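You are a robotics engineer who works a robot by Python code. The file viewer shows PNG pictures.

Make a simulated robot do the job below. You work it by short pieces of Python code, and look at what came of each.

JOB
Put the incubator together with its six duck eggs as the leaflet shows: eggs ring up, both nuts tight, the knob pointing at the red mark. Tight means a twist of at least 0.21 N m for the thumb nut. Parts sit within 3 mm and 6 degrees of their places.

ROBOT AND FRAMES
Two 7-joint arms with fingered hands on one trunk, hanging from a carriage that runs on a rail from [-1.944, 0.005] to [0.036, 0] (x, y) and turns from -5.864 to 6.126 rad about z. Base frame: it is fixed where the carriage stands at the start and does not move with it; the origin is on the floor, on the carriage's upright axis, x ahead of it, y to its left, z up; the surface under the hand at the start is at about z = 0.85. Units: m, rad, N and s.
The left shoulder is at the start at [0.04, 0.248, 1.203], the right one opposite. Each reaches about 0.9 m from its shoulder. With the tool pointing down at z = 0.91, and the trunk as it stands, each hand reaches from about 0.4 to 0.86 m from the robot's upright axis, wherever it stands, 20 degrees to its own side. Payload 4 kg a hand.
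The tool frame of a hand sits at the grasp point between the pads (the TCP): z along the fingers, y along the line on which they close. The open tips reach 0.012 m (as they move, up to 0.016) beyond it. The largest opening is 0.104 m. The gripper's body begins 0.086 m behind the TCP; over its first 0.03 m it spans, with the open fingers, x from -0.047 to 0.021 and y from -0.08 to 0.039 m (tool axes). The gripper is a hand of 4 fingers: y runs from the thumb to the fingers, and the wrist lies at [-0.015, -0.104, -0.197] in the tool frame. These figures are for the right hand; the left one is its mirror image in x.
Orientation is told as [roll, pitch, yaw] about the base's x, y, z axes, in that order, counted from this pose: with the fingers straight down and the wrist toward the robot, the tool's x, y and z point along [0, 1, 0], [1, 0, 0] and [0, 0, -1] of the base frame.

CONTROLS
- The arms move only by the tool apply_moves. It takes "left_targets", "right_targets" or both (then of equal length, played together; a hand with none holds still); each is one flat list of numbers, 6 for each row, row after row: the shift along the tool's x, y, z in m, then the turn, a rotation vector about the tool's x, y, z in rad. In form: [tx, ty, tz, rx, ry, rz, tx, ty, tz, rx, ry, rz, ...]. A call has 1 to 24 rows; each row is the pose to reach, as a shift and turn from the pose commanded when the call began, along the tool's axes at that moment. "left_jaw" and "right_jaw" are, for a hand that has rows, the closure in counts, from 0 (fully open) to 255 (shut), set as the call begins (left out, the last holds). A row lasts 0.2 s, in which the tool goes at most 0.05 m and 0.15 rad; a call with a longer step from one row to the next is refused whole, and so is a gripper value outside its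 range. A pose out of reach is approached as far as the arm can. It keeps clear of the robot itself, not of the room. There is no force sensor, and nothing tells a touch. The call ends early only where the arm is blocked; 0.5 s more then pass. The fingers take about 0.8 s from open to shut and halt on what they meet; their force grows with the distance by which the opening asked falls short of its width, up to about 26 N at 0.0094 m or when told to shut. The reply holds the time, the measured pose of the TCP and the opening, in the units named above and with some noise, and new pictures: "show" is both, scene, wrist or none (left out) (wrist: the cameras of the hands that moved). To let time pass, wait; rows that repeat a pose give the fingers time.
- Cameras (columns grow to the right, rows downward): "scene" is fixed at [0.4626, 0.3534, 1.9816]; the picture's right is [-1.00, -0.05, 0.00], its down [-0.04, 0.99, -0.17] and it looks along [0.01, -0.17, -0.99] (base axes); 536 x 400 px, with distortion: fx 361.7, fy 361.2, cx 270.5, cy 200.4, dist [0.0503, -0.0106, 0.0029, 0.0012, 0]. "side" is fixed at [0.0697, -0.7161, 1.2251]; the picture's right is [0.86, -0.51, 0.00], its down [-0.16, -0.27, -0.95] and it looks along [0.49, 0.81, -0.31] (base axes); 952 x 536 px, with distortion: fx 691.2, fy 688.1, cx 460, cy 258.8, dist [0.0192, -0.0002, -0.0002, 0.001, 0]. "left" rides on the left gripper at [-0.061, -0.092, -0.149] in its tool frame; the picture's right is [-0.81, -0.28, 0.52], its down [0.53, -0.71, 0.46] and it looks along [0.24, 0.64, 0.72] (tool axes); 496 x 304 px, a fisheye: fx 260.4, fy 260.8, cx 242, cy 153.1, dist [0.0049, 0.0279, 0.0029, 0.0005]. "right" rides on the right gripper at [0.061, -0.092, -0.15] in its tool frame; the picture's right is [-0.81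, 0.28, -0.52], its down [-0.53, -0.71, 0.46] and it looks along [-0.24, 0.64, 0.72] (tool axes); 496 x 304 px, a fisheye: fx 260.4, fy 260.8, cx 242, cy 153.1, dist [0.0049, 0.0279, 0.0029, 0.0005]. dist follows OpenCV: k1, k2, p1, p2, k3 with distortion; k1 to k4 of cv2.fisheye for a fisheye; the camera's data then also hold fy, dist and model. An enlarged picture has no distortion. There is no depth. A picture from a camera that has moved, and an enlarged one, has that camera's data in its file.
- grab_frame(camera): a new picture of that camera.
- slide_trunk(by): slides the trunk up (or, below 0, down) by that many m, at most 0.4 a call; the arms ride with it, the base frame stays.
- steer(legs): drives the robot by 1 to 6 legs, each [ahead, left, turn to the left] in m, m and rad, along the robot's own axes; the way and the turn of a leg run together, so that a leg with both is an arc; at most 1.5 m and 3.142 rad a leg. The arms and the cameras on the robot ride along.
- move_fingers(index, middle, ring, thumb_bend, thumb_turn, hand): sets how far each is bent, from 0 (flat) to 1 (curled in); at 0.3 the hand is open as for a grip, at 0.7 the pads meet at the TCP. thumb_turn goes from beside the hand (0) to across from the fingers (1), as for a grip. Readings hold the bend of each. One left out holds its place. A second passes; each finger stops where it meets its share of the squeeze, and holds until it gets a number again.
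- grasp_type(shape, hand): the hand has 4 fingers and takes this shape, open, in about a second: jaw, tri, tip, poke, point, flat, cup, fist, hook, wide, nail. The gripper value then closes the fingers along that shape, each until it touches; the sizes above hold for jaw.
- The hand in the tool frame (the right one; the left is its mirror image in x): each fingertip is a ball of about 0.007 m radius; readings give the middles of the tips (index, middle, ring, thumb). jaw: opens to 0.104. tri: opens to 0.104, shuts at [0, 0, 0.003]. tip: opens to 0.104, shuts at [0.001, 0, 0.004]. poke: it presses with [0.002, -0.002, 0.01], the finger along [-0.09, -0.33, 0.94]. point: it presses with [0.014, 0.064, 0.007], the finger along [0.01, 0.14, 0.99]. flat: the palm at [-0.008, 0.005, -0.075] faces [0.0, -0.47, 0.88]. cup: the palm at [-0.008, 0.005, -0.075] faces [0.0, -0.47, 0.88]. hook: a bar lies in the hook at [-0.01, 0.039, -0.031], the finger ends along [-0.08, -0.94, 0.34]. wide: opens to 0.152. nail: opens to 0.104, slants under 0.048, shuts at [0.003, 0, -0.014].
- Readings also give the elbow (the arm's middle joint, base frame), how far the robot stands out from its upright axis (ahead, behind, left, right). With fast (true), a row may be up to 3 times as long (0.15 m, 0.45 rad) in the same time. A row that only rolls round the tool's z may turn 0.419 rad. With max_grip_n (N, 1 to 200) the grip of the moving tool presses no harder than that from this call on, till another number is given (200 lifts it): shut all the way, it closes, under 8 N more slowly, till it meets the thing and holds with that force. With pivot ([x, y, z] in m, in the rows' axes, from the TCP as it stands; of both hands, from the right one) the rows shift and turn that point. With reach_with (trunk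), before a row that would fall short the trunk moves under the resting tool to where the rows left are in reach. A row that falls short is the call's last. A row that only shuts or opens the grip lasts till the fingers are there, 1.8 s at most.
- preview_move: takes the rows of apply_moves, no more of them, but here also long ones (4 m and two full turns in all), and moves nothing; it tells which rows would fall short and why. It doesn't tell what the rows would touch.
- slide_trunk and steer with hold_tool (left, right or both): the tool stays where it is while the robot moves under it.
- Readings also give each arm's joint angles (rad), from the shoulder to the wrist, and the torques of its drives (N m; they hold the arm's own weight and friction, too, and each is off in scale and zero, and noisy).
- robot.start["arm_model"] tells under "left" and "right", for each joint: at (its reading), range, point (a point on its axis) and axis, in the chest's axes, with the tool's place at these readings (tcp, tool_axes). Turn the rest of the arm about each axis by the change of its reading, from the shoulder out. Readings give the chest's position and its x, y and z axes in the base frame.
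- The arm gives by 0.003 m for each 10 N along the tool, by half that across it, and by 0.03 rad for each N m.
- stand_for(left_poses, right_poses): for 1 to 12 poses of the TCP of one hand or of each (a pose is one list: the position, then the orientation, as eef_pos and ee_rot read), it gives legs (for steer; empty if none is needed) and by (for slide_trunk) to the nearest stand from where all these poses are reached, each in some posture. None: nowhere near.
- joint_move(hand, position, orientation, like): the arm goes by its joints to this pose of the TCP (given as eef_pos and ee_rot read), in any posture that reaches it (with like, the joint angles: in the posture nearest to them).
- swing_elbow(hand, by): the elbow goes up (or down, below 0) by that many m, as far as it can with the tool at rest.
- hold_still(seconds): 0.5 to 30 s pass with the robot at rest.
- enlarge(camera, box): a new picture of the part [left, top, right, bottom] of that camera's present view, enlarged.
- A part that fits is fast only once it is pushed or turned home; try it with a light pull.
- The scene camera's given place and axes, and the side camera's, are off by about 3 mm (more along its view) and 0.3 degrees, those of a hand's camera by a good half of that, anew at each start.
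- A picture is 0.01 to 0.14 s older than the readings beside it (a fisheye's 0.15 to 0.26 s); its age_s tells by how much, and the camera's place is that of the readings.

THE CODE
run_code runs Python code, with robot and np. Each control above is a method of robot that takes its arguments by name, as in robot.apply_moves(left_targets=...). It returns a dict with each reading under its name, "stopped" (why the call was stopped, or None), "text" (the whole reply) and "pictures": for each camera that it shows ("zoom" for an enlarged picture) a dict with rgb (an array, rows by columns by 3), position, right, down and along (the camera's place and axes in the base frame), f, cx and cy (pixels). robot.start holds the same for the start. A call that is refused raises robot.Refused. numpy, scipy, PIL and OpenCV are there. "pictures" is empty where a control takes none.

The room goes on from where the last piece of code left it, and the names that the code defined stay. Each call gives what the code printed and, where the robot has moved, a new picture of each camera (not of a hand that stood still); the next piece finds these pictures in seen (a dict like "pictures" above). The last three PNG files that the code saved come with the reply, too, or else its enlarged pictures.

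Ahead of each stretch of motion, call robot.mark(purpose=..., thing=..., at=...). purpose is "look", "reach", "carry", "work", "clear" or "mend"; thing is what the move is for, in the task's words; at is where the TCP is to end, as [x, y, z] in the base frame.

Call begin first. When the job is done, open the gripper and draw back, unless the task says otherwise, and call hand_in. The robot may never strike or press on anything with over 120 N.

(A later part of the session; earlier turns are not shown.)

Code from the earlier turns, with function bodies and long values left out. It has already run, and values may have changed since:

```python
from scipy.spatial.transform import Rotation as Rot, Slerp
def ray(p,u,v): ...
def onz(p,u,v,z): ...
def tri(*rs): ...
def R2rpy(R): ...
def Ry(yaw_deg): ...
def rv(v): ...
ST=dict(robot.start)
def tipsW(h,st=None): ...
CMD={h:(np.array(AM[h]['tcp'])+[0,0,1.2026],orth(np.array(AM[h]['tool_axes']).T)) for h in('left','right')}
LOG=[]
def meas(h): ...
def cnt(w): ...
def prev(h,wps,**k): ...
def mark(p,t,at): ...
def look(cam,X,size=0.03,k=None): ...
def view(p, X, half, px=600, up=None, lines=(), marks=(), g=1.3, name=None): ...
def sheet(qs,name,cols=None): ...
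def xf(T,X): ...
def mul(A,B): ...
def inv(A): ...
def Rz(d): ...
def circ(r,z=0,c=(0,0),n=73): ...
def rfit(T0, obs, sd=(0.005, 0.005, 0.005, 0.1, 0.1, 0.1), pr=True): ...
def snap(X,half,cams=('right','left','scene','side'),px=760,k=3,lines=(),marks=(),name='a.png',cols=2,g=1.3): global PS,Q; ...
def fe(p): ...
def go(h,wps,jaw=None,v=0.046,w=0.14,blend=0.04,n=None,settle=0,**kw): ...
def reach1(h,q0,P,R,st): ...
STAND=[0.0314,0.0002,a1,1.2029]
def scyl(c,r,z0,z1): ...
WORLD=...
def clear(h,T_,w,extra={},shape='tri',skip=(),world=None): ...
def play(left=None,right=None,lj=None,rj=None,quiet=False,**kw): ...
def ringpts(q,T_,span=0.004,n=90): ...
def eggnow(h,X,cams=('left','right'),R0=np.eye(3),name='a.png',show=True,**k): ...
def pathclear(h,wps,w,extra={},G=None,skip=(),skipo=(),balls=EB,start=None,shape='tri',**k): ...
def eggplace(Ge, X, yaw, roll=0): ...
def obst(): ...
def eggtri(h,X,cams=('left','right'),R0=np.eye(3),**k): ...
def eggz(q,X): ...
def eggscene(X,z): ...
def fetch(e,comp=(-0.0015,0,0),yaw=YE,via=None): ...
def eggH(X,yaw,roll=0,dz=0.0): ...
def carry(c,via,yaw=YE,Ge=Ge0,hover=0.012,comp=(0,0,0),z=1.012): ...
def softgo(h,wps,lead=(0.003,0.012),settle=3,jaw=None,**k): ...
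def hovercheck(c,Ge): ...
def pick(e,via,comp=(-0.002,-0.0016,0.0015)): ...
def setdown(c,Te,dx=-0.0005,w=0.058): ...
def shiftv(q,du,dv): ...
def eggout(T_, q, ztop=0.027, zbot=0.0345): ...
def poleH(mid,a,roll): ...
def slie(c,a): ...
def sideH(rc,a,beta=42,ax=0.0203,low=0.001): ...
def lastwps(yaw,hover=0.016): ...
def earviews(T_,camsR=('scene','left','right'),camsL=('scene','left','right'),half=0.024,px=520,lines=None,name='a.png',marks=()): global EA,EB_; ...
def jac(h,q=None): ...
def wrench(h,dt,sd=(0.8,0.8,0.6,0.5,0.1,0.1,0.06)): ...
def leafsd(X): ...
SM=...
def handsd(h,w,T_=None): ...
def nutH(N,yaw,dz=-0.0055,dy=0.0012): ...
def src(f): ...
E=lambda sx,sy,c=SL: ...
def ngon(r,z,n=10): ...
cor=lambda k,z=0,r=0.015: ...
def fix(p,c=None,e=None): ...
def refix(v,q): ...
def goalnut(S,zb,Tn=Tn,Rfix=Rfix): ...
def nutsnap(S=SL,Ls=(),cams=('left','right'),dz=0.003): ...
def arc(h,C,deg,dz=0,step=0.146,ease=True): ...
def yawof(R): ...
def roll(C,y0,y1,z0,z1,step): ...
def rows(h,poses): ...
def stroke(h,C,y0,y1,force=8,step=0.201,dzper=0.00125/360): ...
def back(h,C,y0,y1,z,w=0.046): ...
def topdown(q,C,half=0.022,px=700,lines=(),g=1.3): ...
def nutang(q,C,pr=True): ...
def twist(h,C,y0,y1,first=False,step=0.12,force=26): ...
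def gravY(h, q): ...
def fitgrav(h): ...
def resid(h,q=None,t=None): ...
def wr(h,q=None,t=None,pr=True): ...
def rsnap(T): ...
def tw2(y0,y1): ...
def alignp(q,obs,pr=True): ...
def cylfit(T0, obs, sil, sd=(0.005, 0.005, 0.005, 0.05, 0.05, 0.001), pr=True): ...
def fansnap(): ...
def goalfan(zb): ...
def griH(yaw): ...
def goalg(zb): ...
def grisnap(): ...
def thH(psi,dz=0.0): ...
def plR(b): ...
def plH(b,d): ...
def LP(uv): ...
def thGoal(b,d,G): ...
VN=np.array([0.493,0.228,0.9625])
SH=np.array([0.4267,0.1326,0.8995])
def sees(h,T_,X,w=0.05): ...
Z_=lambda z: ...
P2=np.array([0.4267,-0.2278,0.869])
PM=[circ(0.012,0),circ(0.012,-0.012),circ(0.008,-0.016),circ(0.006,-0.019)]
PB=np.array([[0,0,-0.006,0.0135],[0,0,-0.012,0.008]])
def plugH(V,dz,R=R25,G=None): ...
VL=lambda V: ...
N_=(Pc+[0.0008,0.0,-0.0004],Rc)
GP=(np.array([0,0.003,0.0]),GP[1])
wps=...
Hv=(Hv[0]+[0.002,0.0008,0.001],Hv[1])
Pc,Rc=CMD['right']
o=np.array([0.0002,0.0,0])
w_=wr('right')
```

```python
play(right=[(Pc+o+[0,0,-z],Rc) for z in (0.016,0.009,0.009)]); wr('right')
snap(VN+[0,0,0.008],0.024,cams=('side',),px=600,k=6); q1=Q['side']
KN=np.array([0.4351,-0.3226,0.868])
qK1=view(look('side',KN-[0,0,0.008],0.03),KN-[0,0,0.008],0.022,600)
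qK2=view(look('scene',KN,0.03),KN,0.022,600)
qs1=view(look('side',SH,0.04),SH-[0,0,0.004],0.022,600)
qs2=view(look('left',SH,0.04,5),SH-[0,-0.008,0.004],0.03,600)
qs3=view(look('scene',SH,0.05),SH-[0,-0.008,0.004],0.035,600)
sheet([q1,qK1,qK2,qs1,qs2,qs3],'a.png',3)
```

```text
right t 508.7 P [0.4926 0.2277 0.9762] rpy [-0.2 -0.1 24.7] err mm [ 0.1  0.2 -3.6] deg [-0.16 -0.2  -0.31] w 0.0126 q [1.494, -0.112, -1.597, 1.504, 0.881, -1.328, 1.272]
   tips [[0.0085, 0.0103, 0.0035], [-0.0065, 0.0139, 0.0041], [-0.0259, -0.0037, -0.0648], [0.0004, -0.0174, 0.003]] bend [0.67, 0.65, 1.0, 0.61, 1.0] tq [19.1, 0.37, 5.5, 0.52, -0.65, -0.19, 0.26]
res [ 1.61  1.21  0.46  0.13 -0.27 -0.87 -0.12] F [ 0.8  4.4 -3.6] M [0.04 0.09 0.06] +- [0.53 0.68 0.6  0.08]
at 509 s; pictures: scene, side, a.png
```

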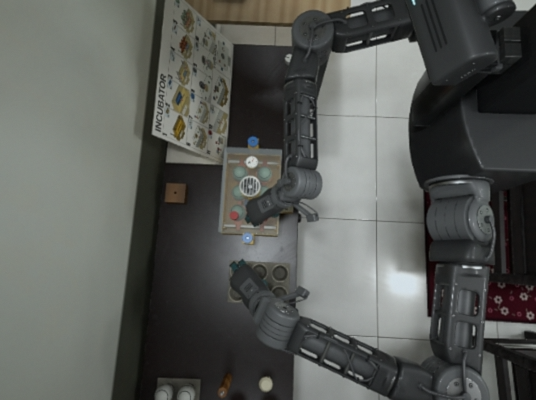

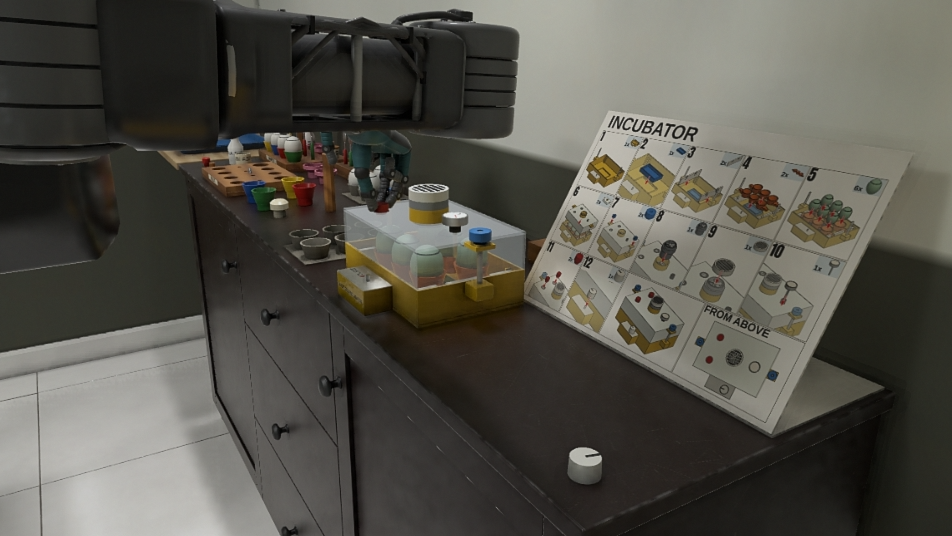

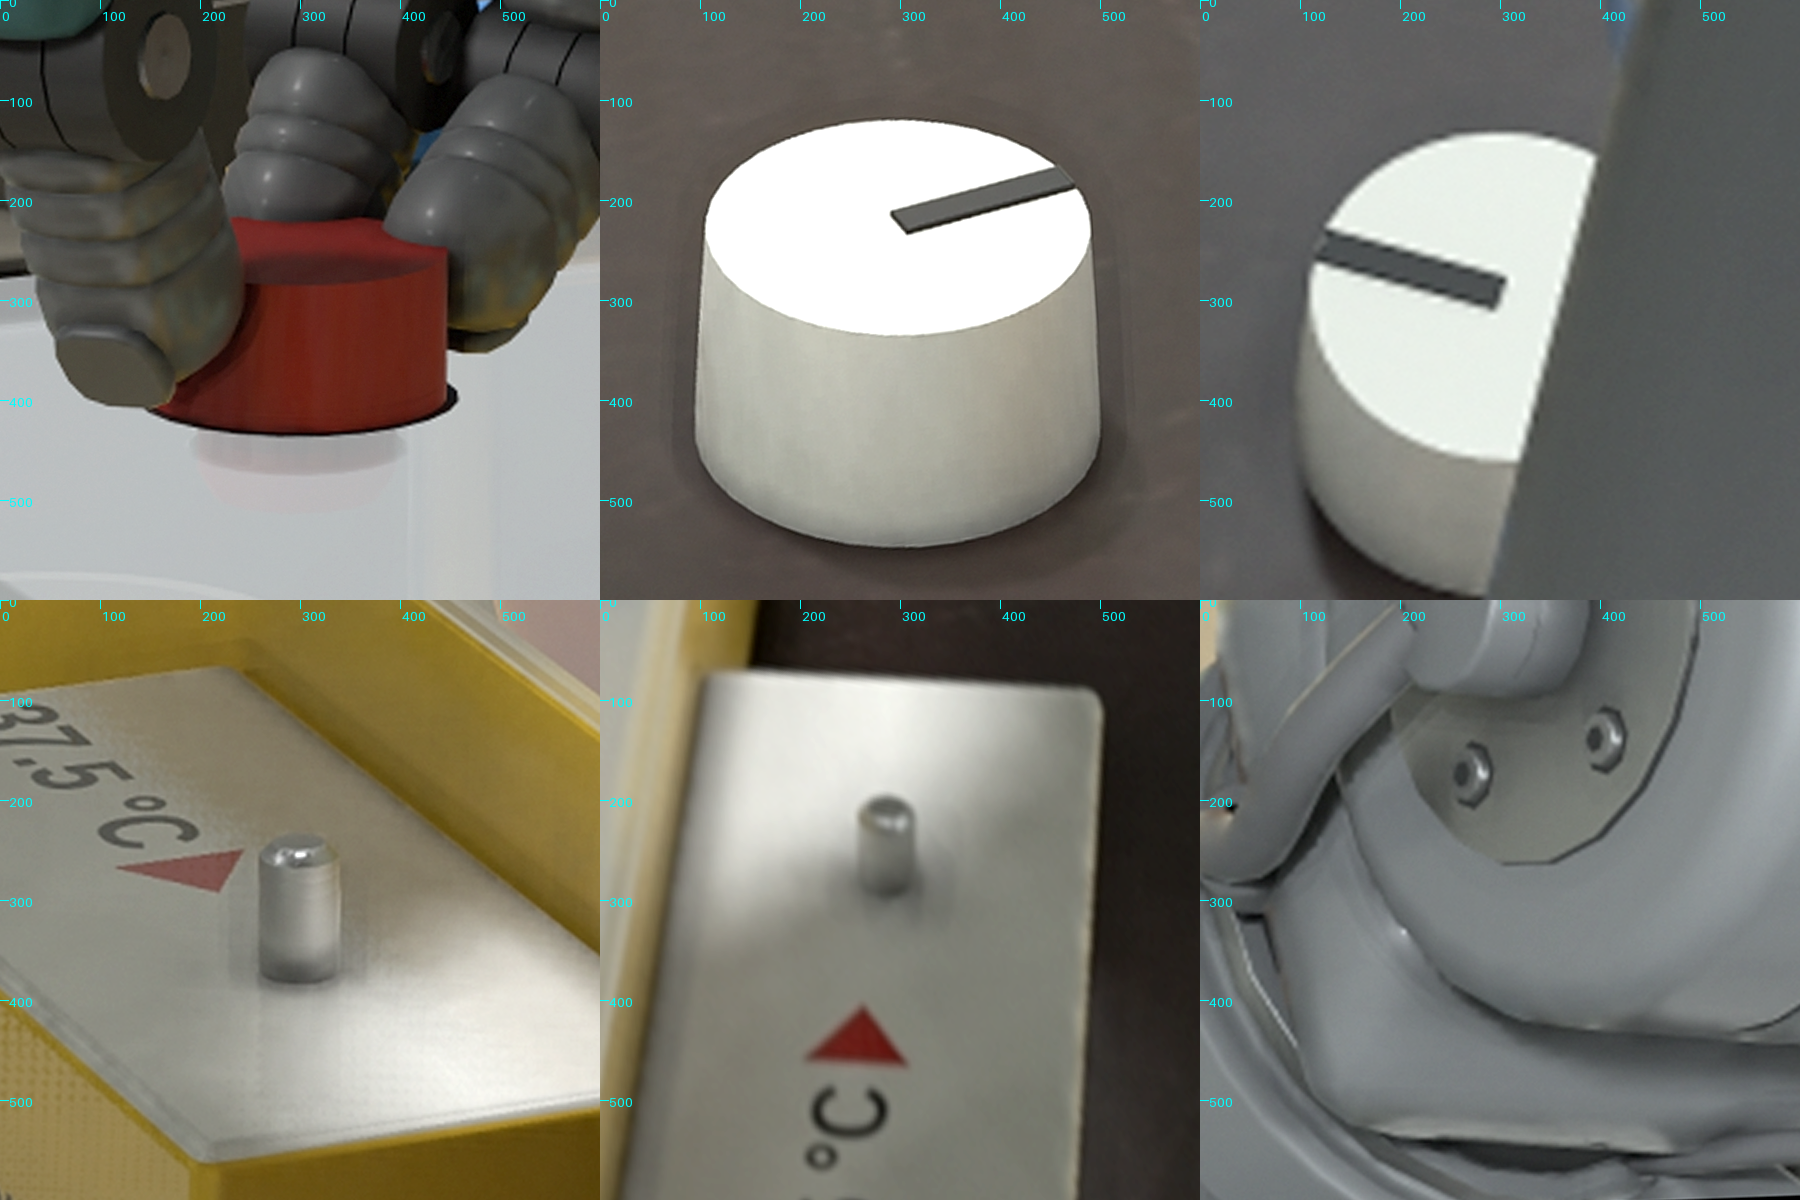

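```python
WORLD['plugN']=scyl(VN,0.012,0.9625,0.9748)
print(set((l.get('left_shape'),l.get('right_shape')) for l in LOG))
for l in LOG:
    for h in ('left','right'):
        if l.get(h+'_shape')=='tip': print(h,l[h+'_width'],l[h+'_fingertips'],l[h+'_bend'])
# knob pose
KM=[circ(0.014,0),circ(0.015,-0.018),np.array([[0,0,0.0003],[0.014,0,0.0003]])]
K0=(KN.copy(),Rz(-12))
obs=[(qK1,(105,228),KM[0]),(qK1,(491,228),KM[0]),(qK1,(298,119),KM[0]),(qK1,(298,335),KM[0]),(qK1,(298,548),KM[1]),(qK1,(299,221),np.array([0,0,.0003])),(qK1,(467,175),np.array([0.014,0,.0003])),
     (qK2,(301,294),np.array([0,0,.0003])),(qK2,(120,243),np.array([0.014,0,.0003])),(qK2,(300,132),KM[0]),(qK2,(300,462),KM[0])]
KT=rfit(K0,obs,sd=(.005,.005,.001,.001,.001,.2))
for q_,a,b_ in ((qK1,(299,221),(467,175)),(qK2,(301,294),(120,243))):
    d=onz(q_,*b_,0.8683)-onz(q_,*a,0.8683); print('line az',np.degrees(np.arctan2(d[1],d[0])))
# shaft and mark
print('shaft base',onz(qs1,299,371,0.890),onz(qs2,285,282,0.890),'top',tri(ray(qs1,299,241),ray(qs2,286,208)))
print('mark tip',onz(qs1,222,292,0.890),onz(qs2,263,405,0.890),'base mid',onz(qs1,180,259,0.890),onz(qs2,256,463,0.890))
print('wall',onz(qs1,400,175,0.890),onz(qs1,560,320,0.890),onz(qs2,100,85,0.890),onz(qs2,30,550,0.890))
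xs=np.linspace(0.43,0.46,61)
for z in (0.9,0.93,0.96): print(z,[xs[np.argmax(WORLD[k](np.stack([xs,xs*0+0.1326,xs*0+z],1))<0)] for k in ('lid','base')])
```

```text
{('nail', 'jaw'), ('tri', 'jaw'), ('jaw', 'jaw'), ('tri', 'tri')}
fit [ 0.4345 -0.3233  0.8673] rot [  0.   -0.  -16.3] res mm [ 0.3 -0.1  0.   0.1  0.2  0.1 -0.   0.3 -0.1  0.5  0.1  0.3  0.3  0.2  0.1]
line az -16.446114513949055
line az -17.393714955444224
shaft base [0.4266 0.1325 0.89  ] [0.4288 0.1325 0.89  ] top (array([0.4278, 0.1329, 0.9002]), [0.0010017049032095997, 0.0010017049032096479])
mark tip [0.4279 0.1506 0.89  ] [0.4297 0.1501 0.89  ] base mid [0.4278 0.1587 0.89  ] [0.4298 0.158  0.89  ]
wall [0.4506 0.17   0.89  ] [0.4487 0.1352 0.89  ] [0.4511 0.1034 0.89  ] [0.4504 0.1709 0.89  ]
0.9 [np.float64(0.43), np.float64(0.4505)]
0.93 [np.float64(0.4505), np.float64(0.43)]
0.96 [np.float64(0.4505), np.float64(0.43)]
at 509 s; pictures: none, as the robot has not moved
```

```python
SH=np.array([0.4268,0.1325,0.900]); KN=np.array([0.4346,-0.3232,0.868]); KA=-16.8; KG=88.5
def kR(psi,t,u=0): return Ry(psi)@rv([0,np.radians(t),0])@rv([np.radians(u),0,0])
def kH(top,R,dz=-0.005): return (top+[0,0,dz]-R@np.array([0.001,0,0.0038]),R)
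print(kR(90,30)[:,2],kR(90,-30)[:,2])
sg=1 if kR(90,30)[0,2]>0 else -1
KS=np.array([SH[0],SH[1],0.908])
res=[]
for psi in (70,80,90,100,110):
    for t in (25,30,35,40,45):
        R=kR(psi,sg*t); T_=kH(KS,R)
        a=clear('right',T_,0.02,skip=('ctl','shaft','table','base')); b_=clear('right',T_,0.04,skip=('ctl','shaft','table','base'))
        Rp=Rz(KA-KG)@R; c=clear('right',kH(KN,Rp),0.042,skip=('table',))
        qa,ea=reach1('right',ST['right_joint angles'],*T_,STAND); qb,eb=reach1('right',ST['right_joint angles'],*kH(KN,Rp),STAND)
        print(psi,t,a,b_,c,'e',round(ea*1000),round(eb*1000),np.round(qa,1),np.round(qb,1))
print(np.round(robot.start['arm_model']['right']['range'],2))
```

```text
[-0.5    0.    -0.866] [ 0.5   -0.    -0.866]
70 25 (-6.2, 'lid') (-6.2, 'lid') (139.4, 'leaflet') e 0 0 [ 1.6  0.2 -1.9  2.   0.6 -1.1  0.8] [ 1.5  1.  -1.9  2.2  0.7 -1.8  1.7]
70 30 (-1.2, 'lid') (-1.9, 'lid') (136.7, 'leaflet') e 0 0 [ 1.6  0.1 -1.9  2.   0.6 -1.1  0.9] [ 1.5  1.  -2.   2.2  0.8 -1.9  1.7]
70 35 (1.9, 'lid') (-1.5, 'lid') (134.1, 'leaflet') e 0 0 [ 1.6  0.1 -2.   2.   0.5 -1.2  0.9] [ 1.5  0.9 -2.   2.1  0.8 -1.9  1.7]
70 40 (2.4, 'lid') (-1.1, 'lid') (131.5, 'leaflet') e 0 0 [ 1.7  0.  -2.   2.   0.5 -1.3  0.9] [ 1.5  0.8 -2.   2.1  0.8 -2.   1.7]
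70 45 (2.9, 'lid') (-0.6, 'lid') (126.6, 'earR') e 0 0 [ 1.7 -0.  -2.1  2.   0.4 -1.3  1. ] [ 1.6  0.7 -2.1  2.   0.9 -2.   1.7]
80 25 (-1.7, 'lid') (-1.7, 'lid') (139.0, 'leaflet') e 0 0 [ 1.6  0.2 -1.9  2.   0.7 -0.9  0.7] [ 1.5  1.1 -2.   2.3  0.6 -1.7  1.6]
80 30 (3.6, 'lid') (2.3, 'lid') (137.4, 'leaflet') e 0 0 [ 1.6  0.2 -1.9  2.1  0.6 -1.   0.7] [ 1.5  1.  -2.   2.3  0.7 -1.8  1.6]
80 35 (4.5, 'lid') (2.8, 'lid') (135.1, 'leaflet') e 0 0 [ 1.6  0.1 -2.   2.1  0.5 -1.   0.8] [ 1.5  0.9 -2.1  2.2  0.7 -1.9  1.6]
80 40 (5.0, 'lid') (3.3, 'lid') (132.8, 'leaflet') e 0 0 [ 1.7  0.1 -2.   2.1  0.4 -1.1  0.8] [ 1.5  0.9 -2.1  2.2  0.7 -1.9  1.6]
80 45 (5.5, 'lid') (3.8, 'lid') (130.5, 'leaflet') e 0 0 [ 1.7  0.  -2.1  2.1  0.3 -1.2  0.9] [ 1.5  0.8 -2.1  2.1  0.8 -2.   1.6]
90 25 (3.4, 'lid') (3.4, 'lid') (139.4, 'leaflet') e 0 0 [ 1.6  0.3 -1.9  2.   0.7 -0.8  0.4] [ 1.5  1.1 -2.   2.3  0.5 -1.6  1.5]
90 30 (7.0, 'lid') (7.0, 'lid') (138.4, 'leaflet') e 0 0 [ 1.6  0.2 -1.9  2.1  0.6 -0.8  0.5] [ 1.5  1.1 -2.1  2.3  0.5 -1.7  1.5]
90 35 (7.4, 'lid') (7.4, 'lid') (137.4, 'leaflet') e 0 0 [ 1.6  0.2 -2.   2.1  0.5 -0.9  0.6] [ 1.6  1.  -2.1  2.3  0.6 -1.8  1.5]
90 40 (7.9, 'lid') (7.9, 'lid') (135.5, 'leaflet') e 0 0 [ 1.7  0.2 -2.   2.1  0.4 -0.9  0.7] [ 1.6  0.9 -2.2  2.3  0.6 -1.8  1.5]
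90 45 (8.5, 'lid') (8.5, 'lid') (133.5, 'leaflet') e 0 0 [ 1.7  0.1 -2.1  2.1  0.3 -1.   0.8] [ 1.6  0.8 -2.2  2.2  0.6 -1.9  1.5]
100 25 (8.4, 'lid') (8.4, 'lid') (139.8, 'leaflet') e 0 0 [ 1.6  0.3 -1.9  2.   0.9 -0.6  0.2] [ 1.5  1.2 -2.1  2.4  0.4 -1.5  1.4]
100 30 (10.2, 'lid') (9.6, 'lid') (139.5, 'leaflet') e 0 0 [ 1.7  0.3 -2.   2.   0.7 -0.6  0.3] [ 1.6  1.1 -2.1  2.4  0.4 -1.6  1.4]
100 35 (10.6, 'lid') (9.7, 'lid') (139.2, 'leaflet') e 0 0 [ 1.7  0.3 -2.   2.1  0.5 -0.7  0.5] [ 1.6  1.1 -2.2  2.4  0.4 -1.7  1.4]
100 40 (11.1, 'lid') (9.8, 'lid') (138.3, 'leaflet') e 0 0 [ 1.7  0.3 -2.   2.1  0.4 -0.7  0.6] [ 1.6  1.  -2.2  2.3  0.5 -1.8  1.4]
100 45 (11.6, 'lid') (10.0, 'lid') (137.4, 'leaflet') e 0 0 [ 1.7  0.2 -2.1  2.1  0.2 -0.8  0.6] [ 1.6  0.9 -2.3  2.3  0.5 -1.8  1.4]
110 25 (8.3, 'lid') (4.9, 'lid') (140.9, 'leaflet') e 0 0 [ 1.7  0.3 -2.   2.   1.2 -0.4 -0.1] [ 1.6  1.3 -2.1  2.4  0.3 -1.4  1.2]
110 30 (8.4, 'lid') (5.0, 'lid') (140.5, 'leaflet') e 0 0 [ 1.7  0.3 -2.   2.   0.9 -0.4  0.1] [ 1.6  1.2 -2.2  2.4  0.3 -1.5  1.2]
110 35 (8.5, 'lid') (5.1, 'lid') (140.2, 'leaflet') e 0 0 [ 1.7  0.3 -2.   2.   0.6 -0.5  0.3] [ 1.6  1.1 -2.2  2.4  0.3 -1.5  1.2]
110 40 (8.6, 'lid') (5.2, 'lid') (139.9, 'leaflet') e 0 0 [ 1.7  0.3 -2.1  2.1  0.4 -0.5  0.4] [ 1.6  1.1 -2.3  2.4  0.3 -1.6  1.3]
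110 45 (8.7, 'lid') (5.3, 'lid') (139.6, 'leaflet') e 0 0 [ 1.7  0.3 -2.1  2.1  0.2 -0.6  0.5] [ 1.7  1.  -2.3  2.4  0.3 -1.7  1.3]
[[-1.15  2.97]
 [-0.4   2.57]
 [-2.57  2.57]
 [ 0.03  2.51]
 [-2.86  2.86]
 [-2.01  2.01]
 [-3.    3.  ]]
at 509 s; pictures: none, as the robot has not moved
```

```python
def kH(top,R,dz=-0.0045): return (top+[0,0,dz]-R@np.array([0.0,0.001,0.0036]),R)
for psi in (98,102,106):
    for t in (18,21,24):
        R=kR(psi,sg*t); T_=kH(KS,R)
        print(psi,t,[clear('right',T_,w,skip=('ctl','shaft','table','base')) for w in (0.018,0.036)],clear('right',kH(KN,Rz(KA-KG)@R),0.018),clear('right',T_,0.018,skip=('lid','shaft','base')))
RK=kR(102,sg*23); RKp=Rz(KA-KG)@RK; HKp=kH(KN,RKp); HK=kH(KS,RK)
print([sees('right',HK,X,0.018) for X in (KS,KS+[0,0.012,0],SH-[0,0,0.005],np.array([0.4279,0.156,0.89]))])
Pc,Rc=CMD['right']; sl=Slerp([0,1],Rot.from_matrix([Rc,RKp]))
wps=[(Pc+[-0.005,-0.005,0.07],Rc),(np.array([0.455,-0.06,1.04]),sl(0.4).as_matrix()),(HKp[0]-0.06*RKp[:,2]+[0,0,0.01],RKp),(HKp[0]-0.03*RKp[:,2],RKp),HKp]
pathclear('right',wps,0.044,extra=SM,blend=0.025,skip=('plugN',)); prev('right',wps,blend=0.025); print(HKp[0],np.degrees(R2rpy(RKp)))
```

```text
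98 18 [(1.1, 'lid'), (1.1, 'lid')] (2.2, 'table') (2.2, 'ctl')
98 21 [(4.2, 'lid'), (4.2, 'lid')] (1.8, 'table') (1.8, 'ctl')
98 24 [(7.3, 'lid'), (7.3, 'lid')] (1.3, 'table') (1.3, 'ctl')
102 18 [(2.9, 'lid'), (2.9, 'lid')] (2.2, 'table') (2.2, 'ctl')
102 21 [(5.6, 'lid'), (5.6, 'lid')] (1.8, 'table') (1.8, 'ctl')
102 24 [(8.4, 'lid'), (8.4, 'lid')] (1.3, 'table') (1.3, 'ctl')
106 18 [(3.6, 'lid'), (3.6, 'lid')] (2.2, 'table') (2.2, 'ctl')
106 21 [(6.3, 'lid'), (6.3, 'lid')] (1.8, 'table') (1.8, 'ctl')
106 24 [(9.0, 'lid'), (7.8, 'lid')] (1.3, 'table') (1.3, 'ctl')
[(241, 211, 'occ', 2, 'L', np.float64(0.19), 'az', 50, 'el', -37), (249, 201, 'occ', -2, 'L', np.float64(0.19), 'az', 53, 'el', -35), (225, 211, 'occ', 4, 'L', np.float64(0.19), 'az', 50, 'el', -40), (233, 197, 'occ', -3, 'L', np.float64(0.21), 'az', 55, 'el', -37)]
clear hand (1.5, 'table', 68) load None of 69
16 every row is in reach
right fingertips at the last pose, as now bent (base frame): [[0.444, -0.315, 0.86], [0.446, -0.329, 0.866], [0.428, -0.32, 0.937], [0.415, -0.322, 0.864]]
[ 0.4337 -0.3217  0.8668] [-23.    0.   -3.3]
at 509 s; pictures: scene, side
```

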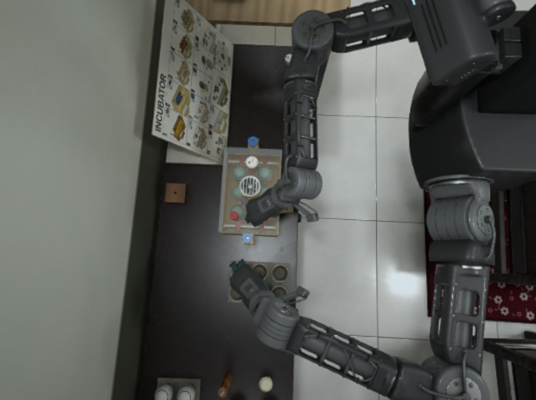

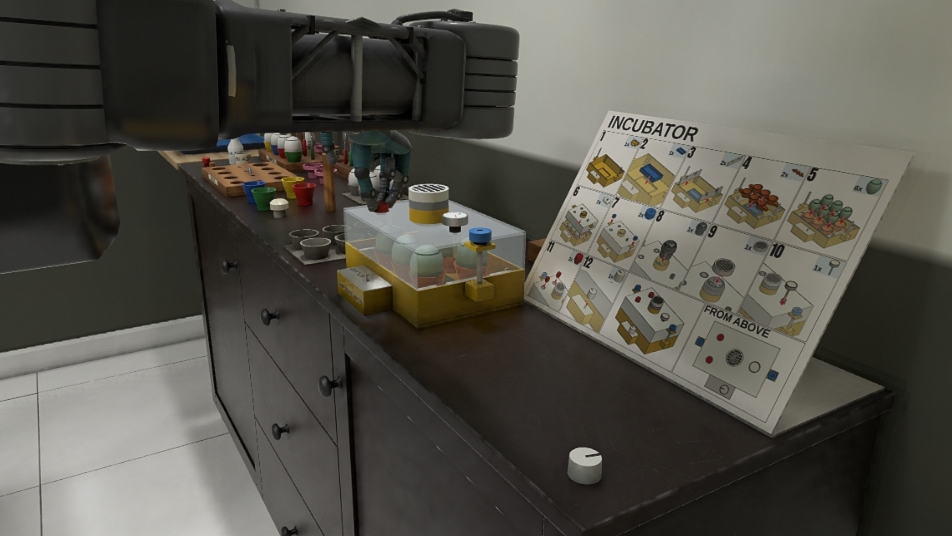

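```python
RK=kR(103,sg*22); RKp=Rz(KA-KG)@RK; HKp=kH(KN+[0.002,0,0],RKp,-0.0032)
Pc,Rc=CMD['right']
mark('clear','second plug',Pc+[0,0,0.05])
play(right=[(Pc+[0,0,-0.003],Rc),(Pc+[0,0,0.000],Rc),(Pc+[0,0,0.018],Rc)],rj=cnt(0.038),quiet=True)
sl=Slerp([0,1],Rot.from_matrix([Rc,RKp]))
wps=[(Pc+[-0.005,-0.005,0.07],Rc),(np.array([0.455,-0.06,1.04]),sl(0.4).as_matrix()),(HKp[0]+[0,0.005,0.06],RKp),(HKp[0]+[0,0,0.03],RKp),HKp]
pathclear('right',wps,0.044,extra=SM,blend=0.025,skip=('table',))
mark('reach','knob',HKp[0])
go('right',wps,jaw=cnt(0.044),blend=0.025,settle=2); wr('right')
KT=(KN,Rz(KA))
snap(KN-[0,0,0.004],0.035,cams=('right','side','scene'),px=600,k=5,lines=[xf(KT,l) for l in KM],marks=tipsW('right'),cols=3)
```

```text
clear hand (3.5, 'knob', 67) load None of 68
right t 513.5 P [ 0.4366 -0.3237  0.8684] rpy [-22.1   0.2  -2.1] err mm [ 0.9 -1.9  0.3] deg [-0.05  0.17  0.18] w 0.0444 q [1.354, 1.306, -1.895, 2.396, 0.382, -1.414, 1.262]
   tips [[0.0088, 0.0284, 0.0044], [-0.0092, 0.0287, 0.0046], [-0.0252, -0.0077, -0.0569], [0.0004, -0.0302, 0.0034]] bend [0.53, 0.53, 0.95, 0.52, 1.0] tq [10.24, 2.34, 3.43, 4.0, -0.36, 0.03, 0.35]
res [ 1.69  0.04  0.4  -0.03  0.13 -0.07 -0.08] F [ 0.6  0.1 -2. ] M [-0.03 -0.11 -0.01] +- [0.7  0.54 0.82 0.09]
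at 514 s; pictures: scene, right, side, a.png
```

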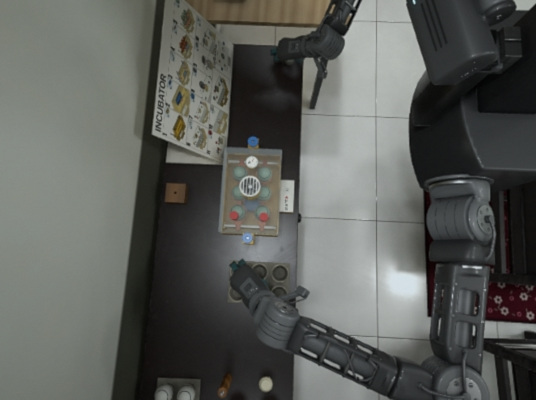

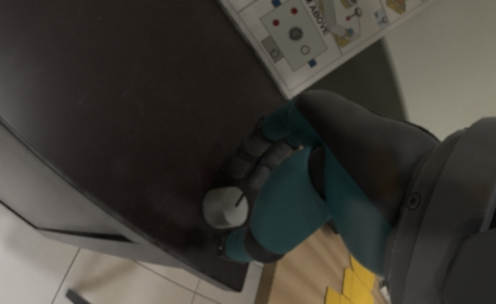

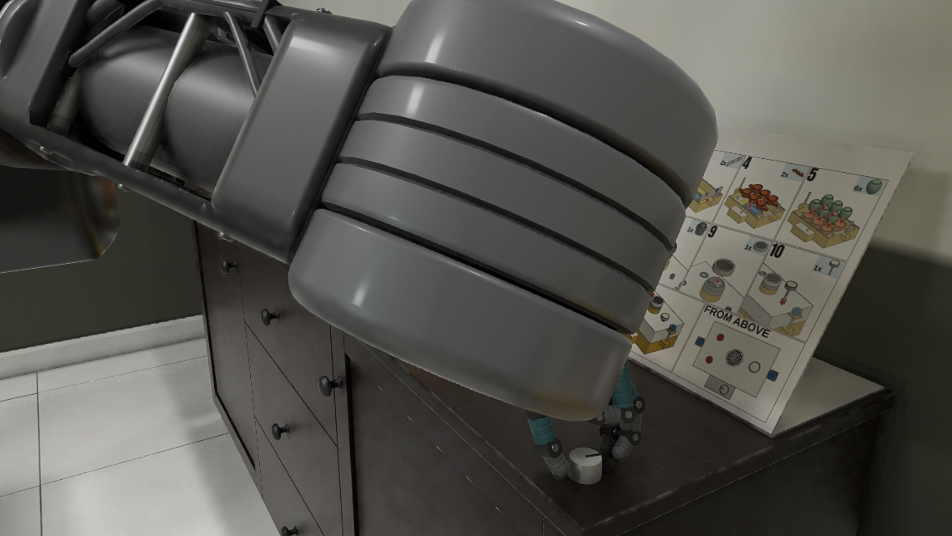

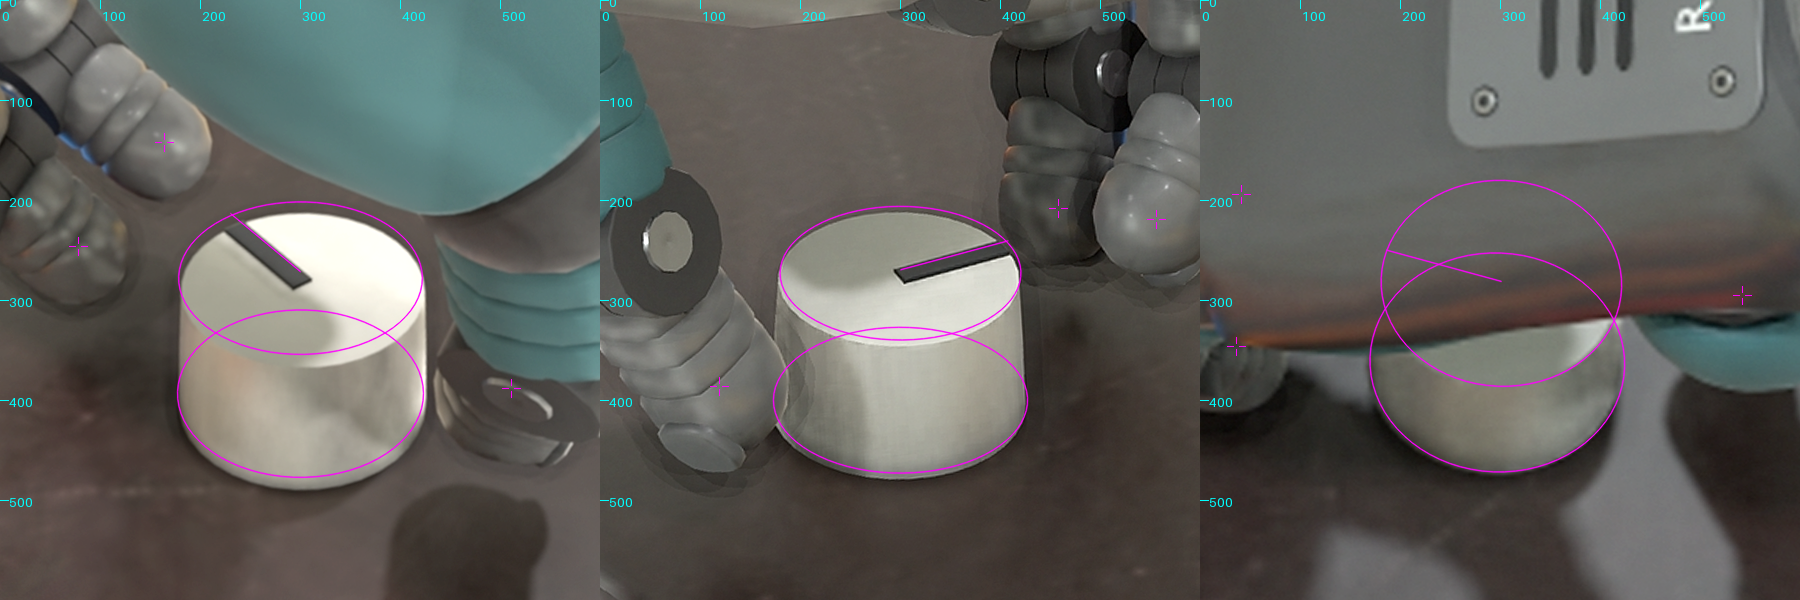

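```python
Pc,Rc=CMD['right']; N_=(Pc+[-0.0026,0.0020,-0.0005],Rc)
play(right=[N_,N_,N_,N_,N_],rj=cnt(0.004),max_grip_n=14); wr('right')
snap(KN-[0,0,0.006],0.028,cams=('right','side'),px=800,k=6,lines=[xf(KT,l) for l in KM],marks=tipsW('right'),cols=2)
qR,qS=Q['right'],Q['side']
```

```text
right t 514.9 P [ 0.4342 -0.3214  0.8682] rpy [-22.1   0.2  -2.1] err mm [ 1.1 -1.6  0.6] deg [-0.05  0.17  0.18] w 0.0224 q [1.349, 1.302, -1.895, 2.407, 0.379, -1.424, 1.269]
   tips [[0.0079, 0.0173, 0.0039], [-0.0089, 0.0177, 0.0043], [-0.0249, -0.0074, -0.0626], [0.0009, -0.0177, 0.0029]] bend [0.62, 0.62, 0.99, 0.61, 1.0] tq [9.56, 1.91, 2.93, 3.58, -0.31, -0.08, 0.34]
res [ 1.08 -0.43 -0.05 -0.55  0.18 -0.18 -0.09] F [ 0.1  0.4 -0.2] M [ 0.03 -0.11  0.01] +- [0.69 0.55 0.83 0.09]
at 515 s; pictures: scene, right, side, a.png
```

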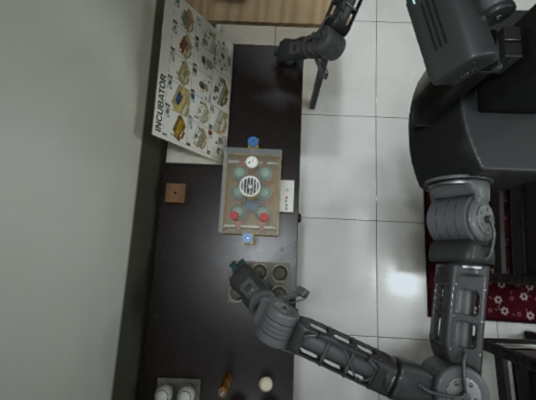

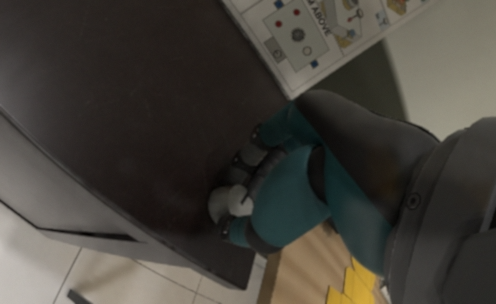

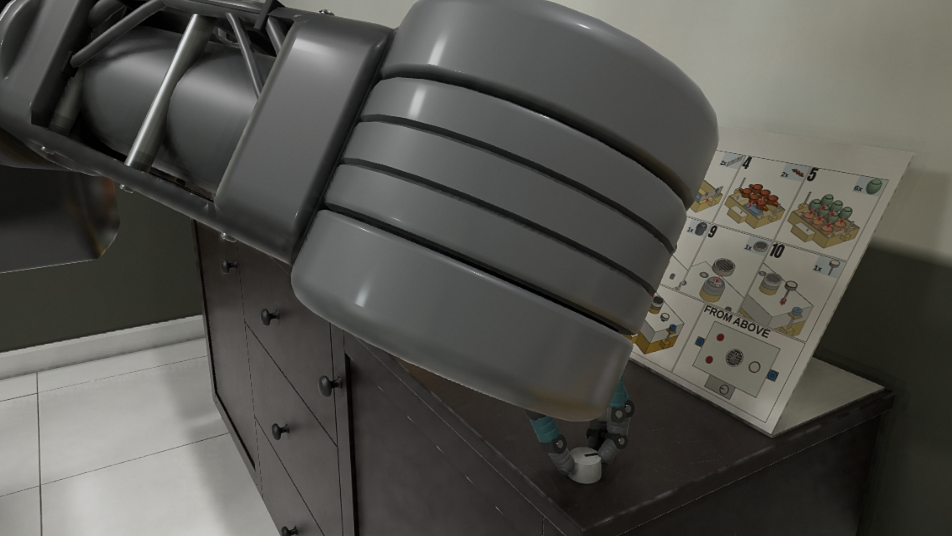

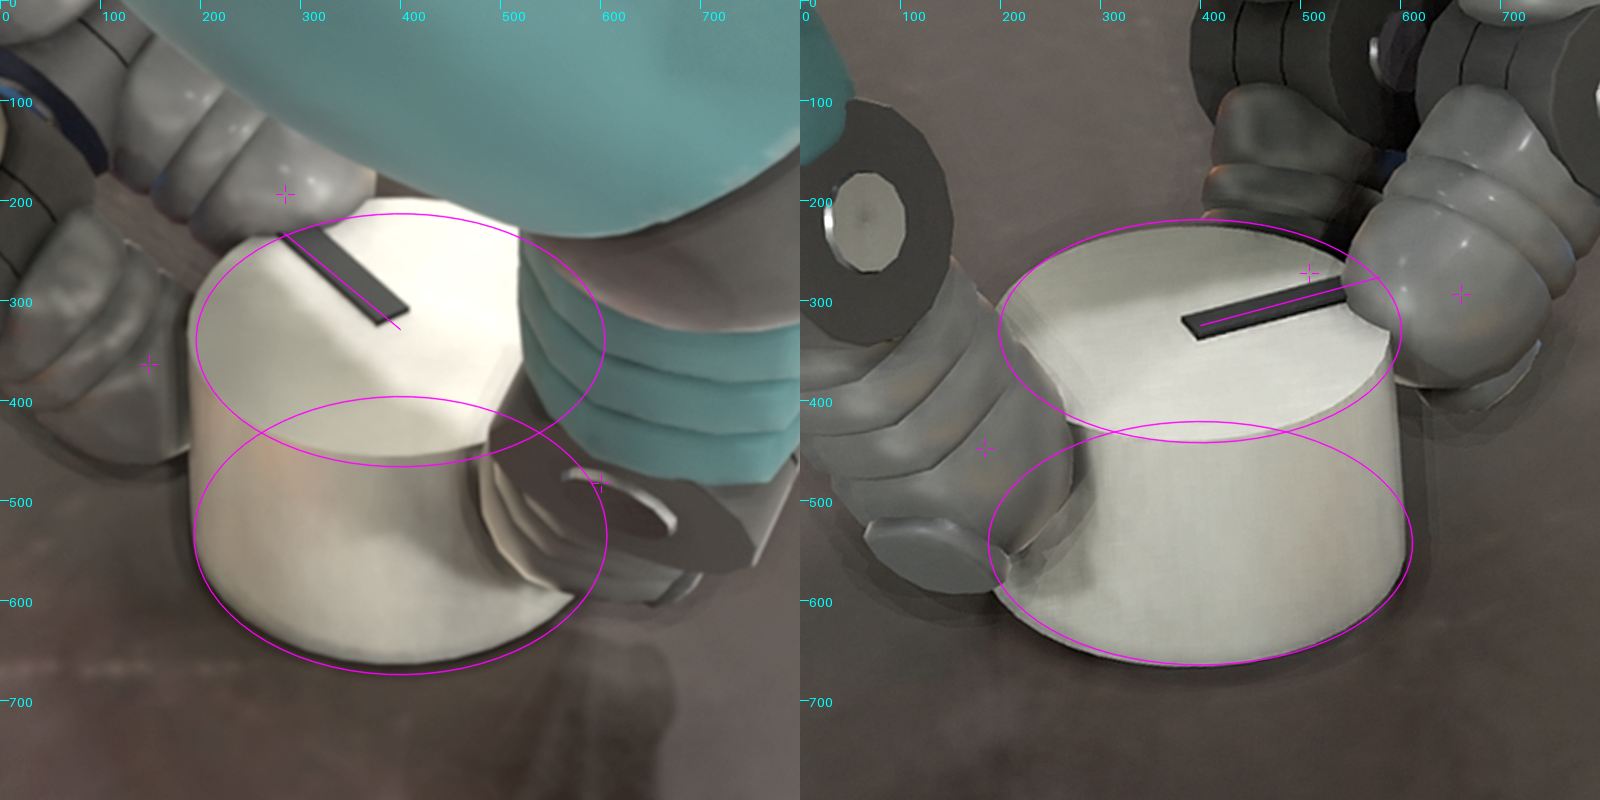

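```python
SM.pop('knob',None)
K1=(KN+[-0.0004,0.0003,-0.0003],Rz(KA-0.7)); GK=mul(inv(meas('right')),K1); print(GK[0]*1000)
KB=np.array([[0.008*np.cos(a),0.008*np.sin(a),z,0.007] for a in np.linspace(0,6.28,9) for z in (-0.007,-0.012)])
def kGoal(h,G,az=KG,o=(0,0)): return mul((np.array([SH[0]+o[0],SH[1]+o[1],0.908+h]),Rz(az)),inv(G))
Hv=kGoal(0.018,GK); Pc,Rc=CMD['right']
def RR(f): return Rz(f*(KG-KA+0.7))@Rc
wps=[(Pc+[0,0.003,0.04],RR(0.02)),(np.array([0.425,-0.17,0.95]),RR(0.5)),(np.array([0.412,0.03,0.955]),RR(0.97)),(Hv[0]+[-0.006,-0.01,0.022],Hv[1]),Hv]
pathclear('right',wps,0.02,G=GK,balls=KB,skip=('table',),skipo=('table',),blend=0.025); prev('right',wps+[kGoal(0,GK)],blend=0.025)
print([clear('right',kGoal(h,GK),0.02,skip=('ctl','shaft')) for h in (0.018,0.01,0)],clear('right',kGoal(0,GK),0.02))
```

```text
[-1.2015  0.057   1.0262]
clear hand (10.9, 'lid', 53) load (7.8, 'shaft', 53) of 54
18 right hand would fall short: row 3, 4, 5, 6, 7, 8, 9, 10, 11, 12, 13, 14 (row 3: joint 4 at its end (1 is at the shoulder); short by 0.019 m and 0.122 rad; another posture of the arm reaches the last pose; with reach_with the robot looks for a place from which the rows are in reach)
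right fingertips at the last pose, as now bent (base frame): [[0.415, 0.147, 0.901], [0.43, 0.152, 0.908], [0.427, 0.126, 0.975], [0.43, 0.115, 0.905]]
[(10.9, 'lid'), (8.4, 'lid'), (7.3, 'lid')] (3.2, 'ctl')
at 515 s; pictures: scene, side
```

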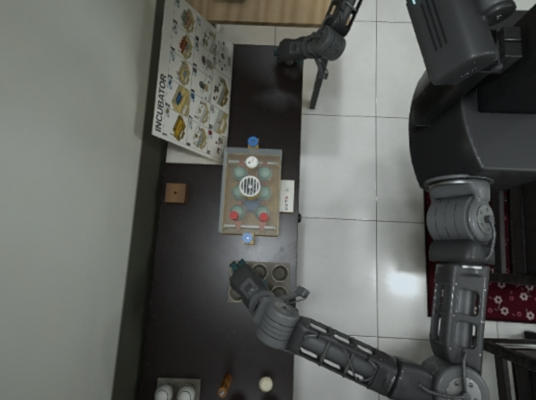

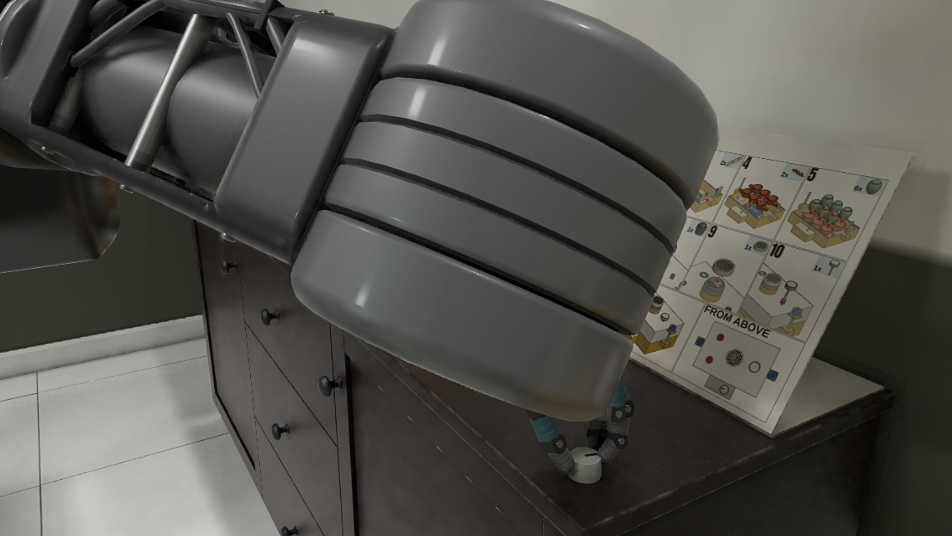

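```python
for xm,xn in ((0.51,0.47),(0.52,0.48),(0.53,0.49)):
    wps=[(Pc+[0.008,0.002,0.025],RR(0.01)),(np.array([xm-0.01,-0.24,0.945]),RR(0.25)),(np.array([xm,-0.12,1.0]),RR(0.6)),(np.array([xn,0.03,1.015]),RR(0.93)),(Hv[0]+[-0.003,-0.006,0.08],Hv[1]),(Hv[0]+[-0.002,0,0.03],Hv[1]),Hv]
    pathclear('right',wps,0.02,G=GK,balls=KB,skip=('table',),skipo=('table','shaft'),blend=0.025); prev('right',wps+[kGoal(0,GK)],blend=0.025)
```

```text
clear hand (10.9, 'lid', 61) load (8.2, 'lid', 61) of 62
19 every row is in reach
right fingertips at the last pose, as now bent (base frame): [[0.415, 0.147, 0.901], [0.43, 0.152, 0.908], [0.427, 0.126, 0.975], [0.43, 0.115, 0.905]]
clear hand (10.9, 'lid', 62) load (8.2, 'lid', 62) of 63
19 every row is in reach
right fingertips at the last pose, as now bent (base frame): [[0.415, 0.147, 0.901], [0.43, 0.152, 0.908], [0.427, 0.126, 0.975], [0.43, 0.115, 0.905]]
clear hand (10.9, 'lid', 63) load (8.2, 'lid', 63) of 64
19 every row is in reach
right fingertips at the last pose, as now bent (base frame): [[0.415, 0.147, 0.901], [0.43, 0.152, 0.908], [0.427, 0.126, 0.975], [0.43, 0.115, 0.905]]
at 515 s; pictures: scene, side
```

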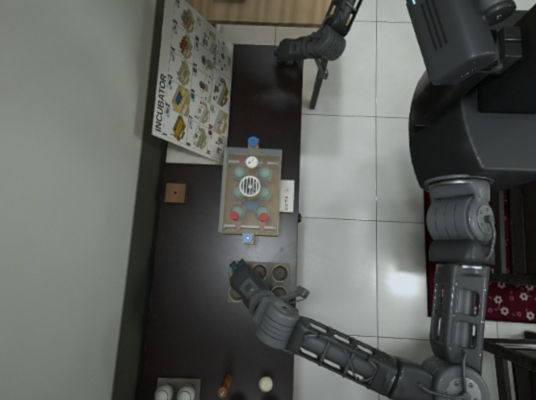

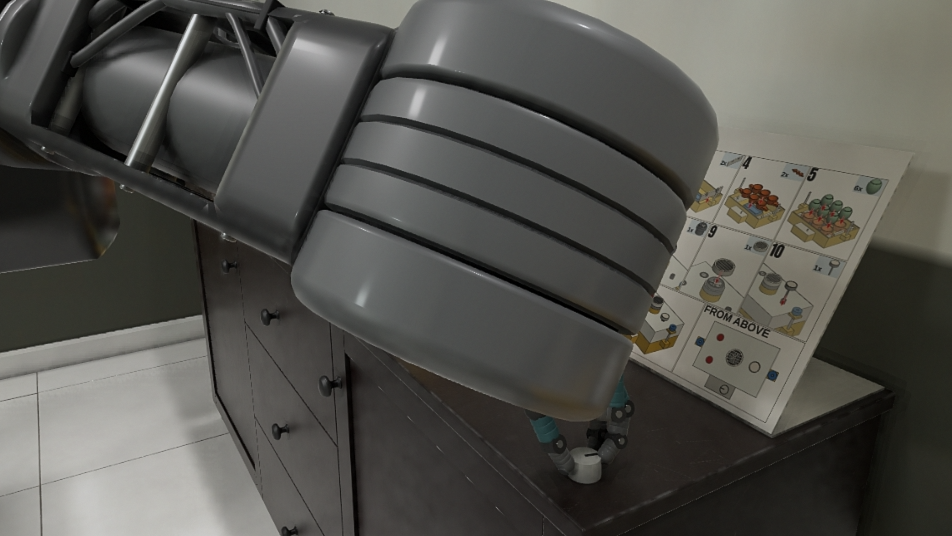

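```python
xm,xn=0.51,0.47
wps=[(Pc+[0.008,0.002,0.03],RR(0.01)),(np.array([xm-0.01,-0.24,0.945]),RR(0.25)),(np.array([xm,-0.12,1.0]),RR(0.6)),(np.array([xn,0.03,1.02]),RR(0.93)),(Hv[0]+[-0.006,-0.006,0.085],Hv[1]),(Hv[0]+[-0.004,0,0.03],Hv[1]),Hv]
mark('carry','knob',kGoal(0,GK)[0])
softgo('right',wps,lead=(0.003,0.010),settle=3,blend=0.025,v=0.042); wr('right')
Tn=mul(meas('right'),GK)
SHL=[circ(0.003,0.8985,SH[:2]),circ(0.003,0.890,SH[:2]),np.array([[0.4279,0.1503,0.89],[0.433,0.1583,0.89],[0.4228,0.1583,0.89],[0.4279,0.1503,0.89]])]
snap(SH+[0,0.003,0.012],0.035,cams=('right','left','side','scene'),px=760,k=5,lines=[xf(Tn,l) for l in KM]+SHL,cols=2)
```

```text
right t 519.8 P [0.4274 0.1314 0.9242] rpy [-22.1   0.3 103.6] err mm [ 2.  -0.7 -2.3] deg [-0.1  -0.08 -0.23] w 0.0221 q [1.508, 0.342, -1.785, 1.962, 1.108, -0.689, -0.124]
   tips [[0.0092, 0.0173, 0.0039], [-0.0089, 0.0177, 0.0043], [-0.0252, -0.0043, -0.0662], [-0.0001, -0.0178, 0.0031]] bend [0.63, 0.62, 1.0, 0.61, 1.0] tq [16.99, -0.11, 4.83, 1.42, 0.08, 0.85, 0.41]
res [-0.3   0.52 -0.1   0.23  0.01 -0.09 -0.02] F [ 0.3  1.  -0.3] M [-0.03  0.01 -0.04] +- [0.53 0.86 0.71 0.1 ]
at 520 s; pictures: scene, right, side, a.png
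```

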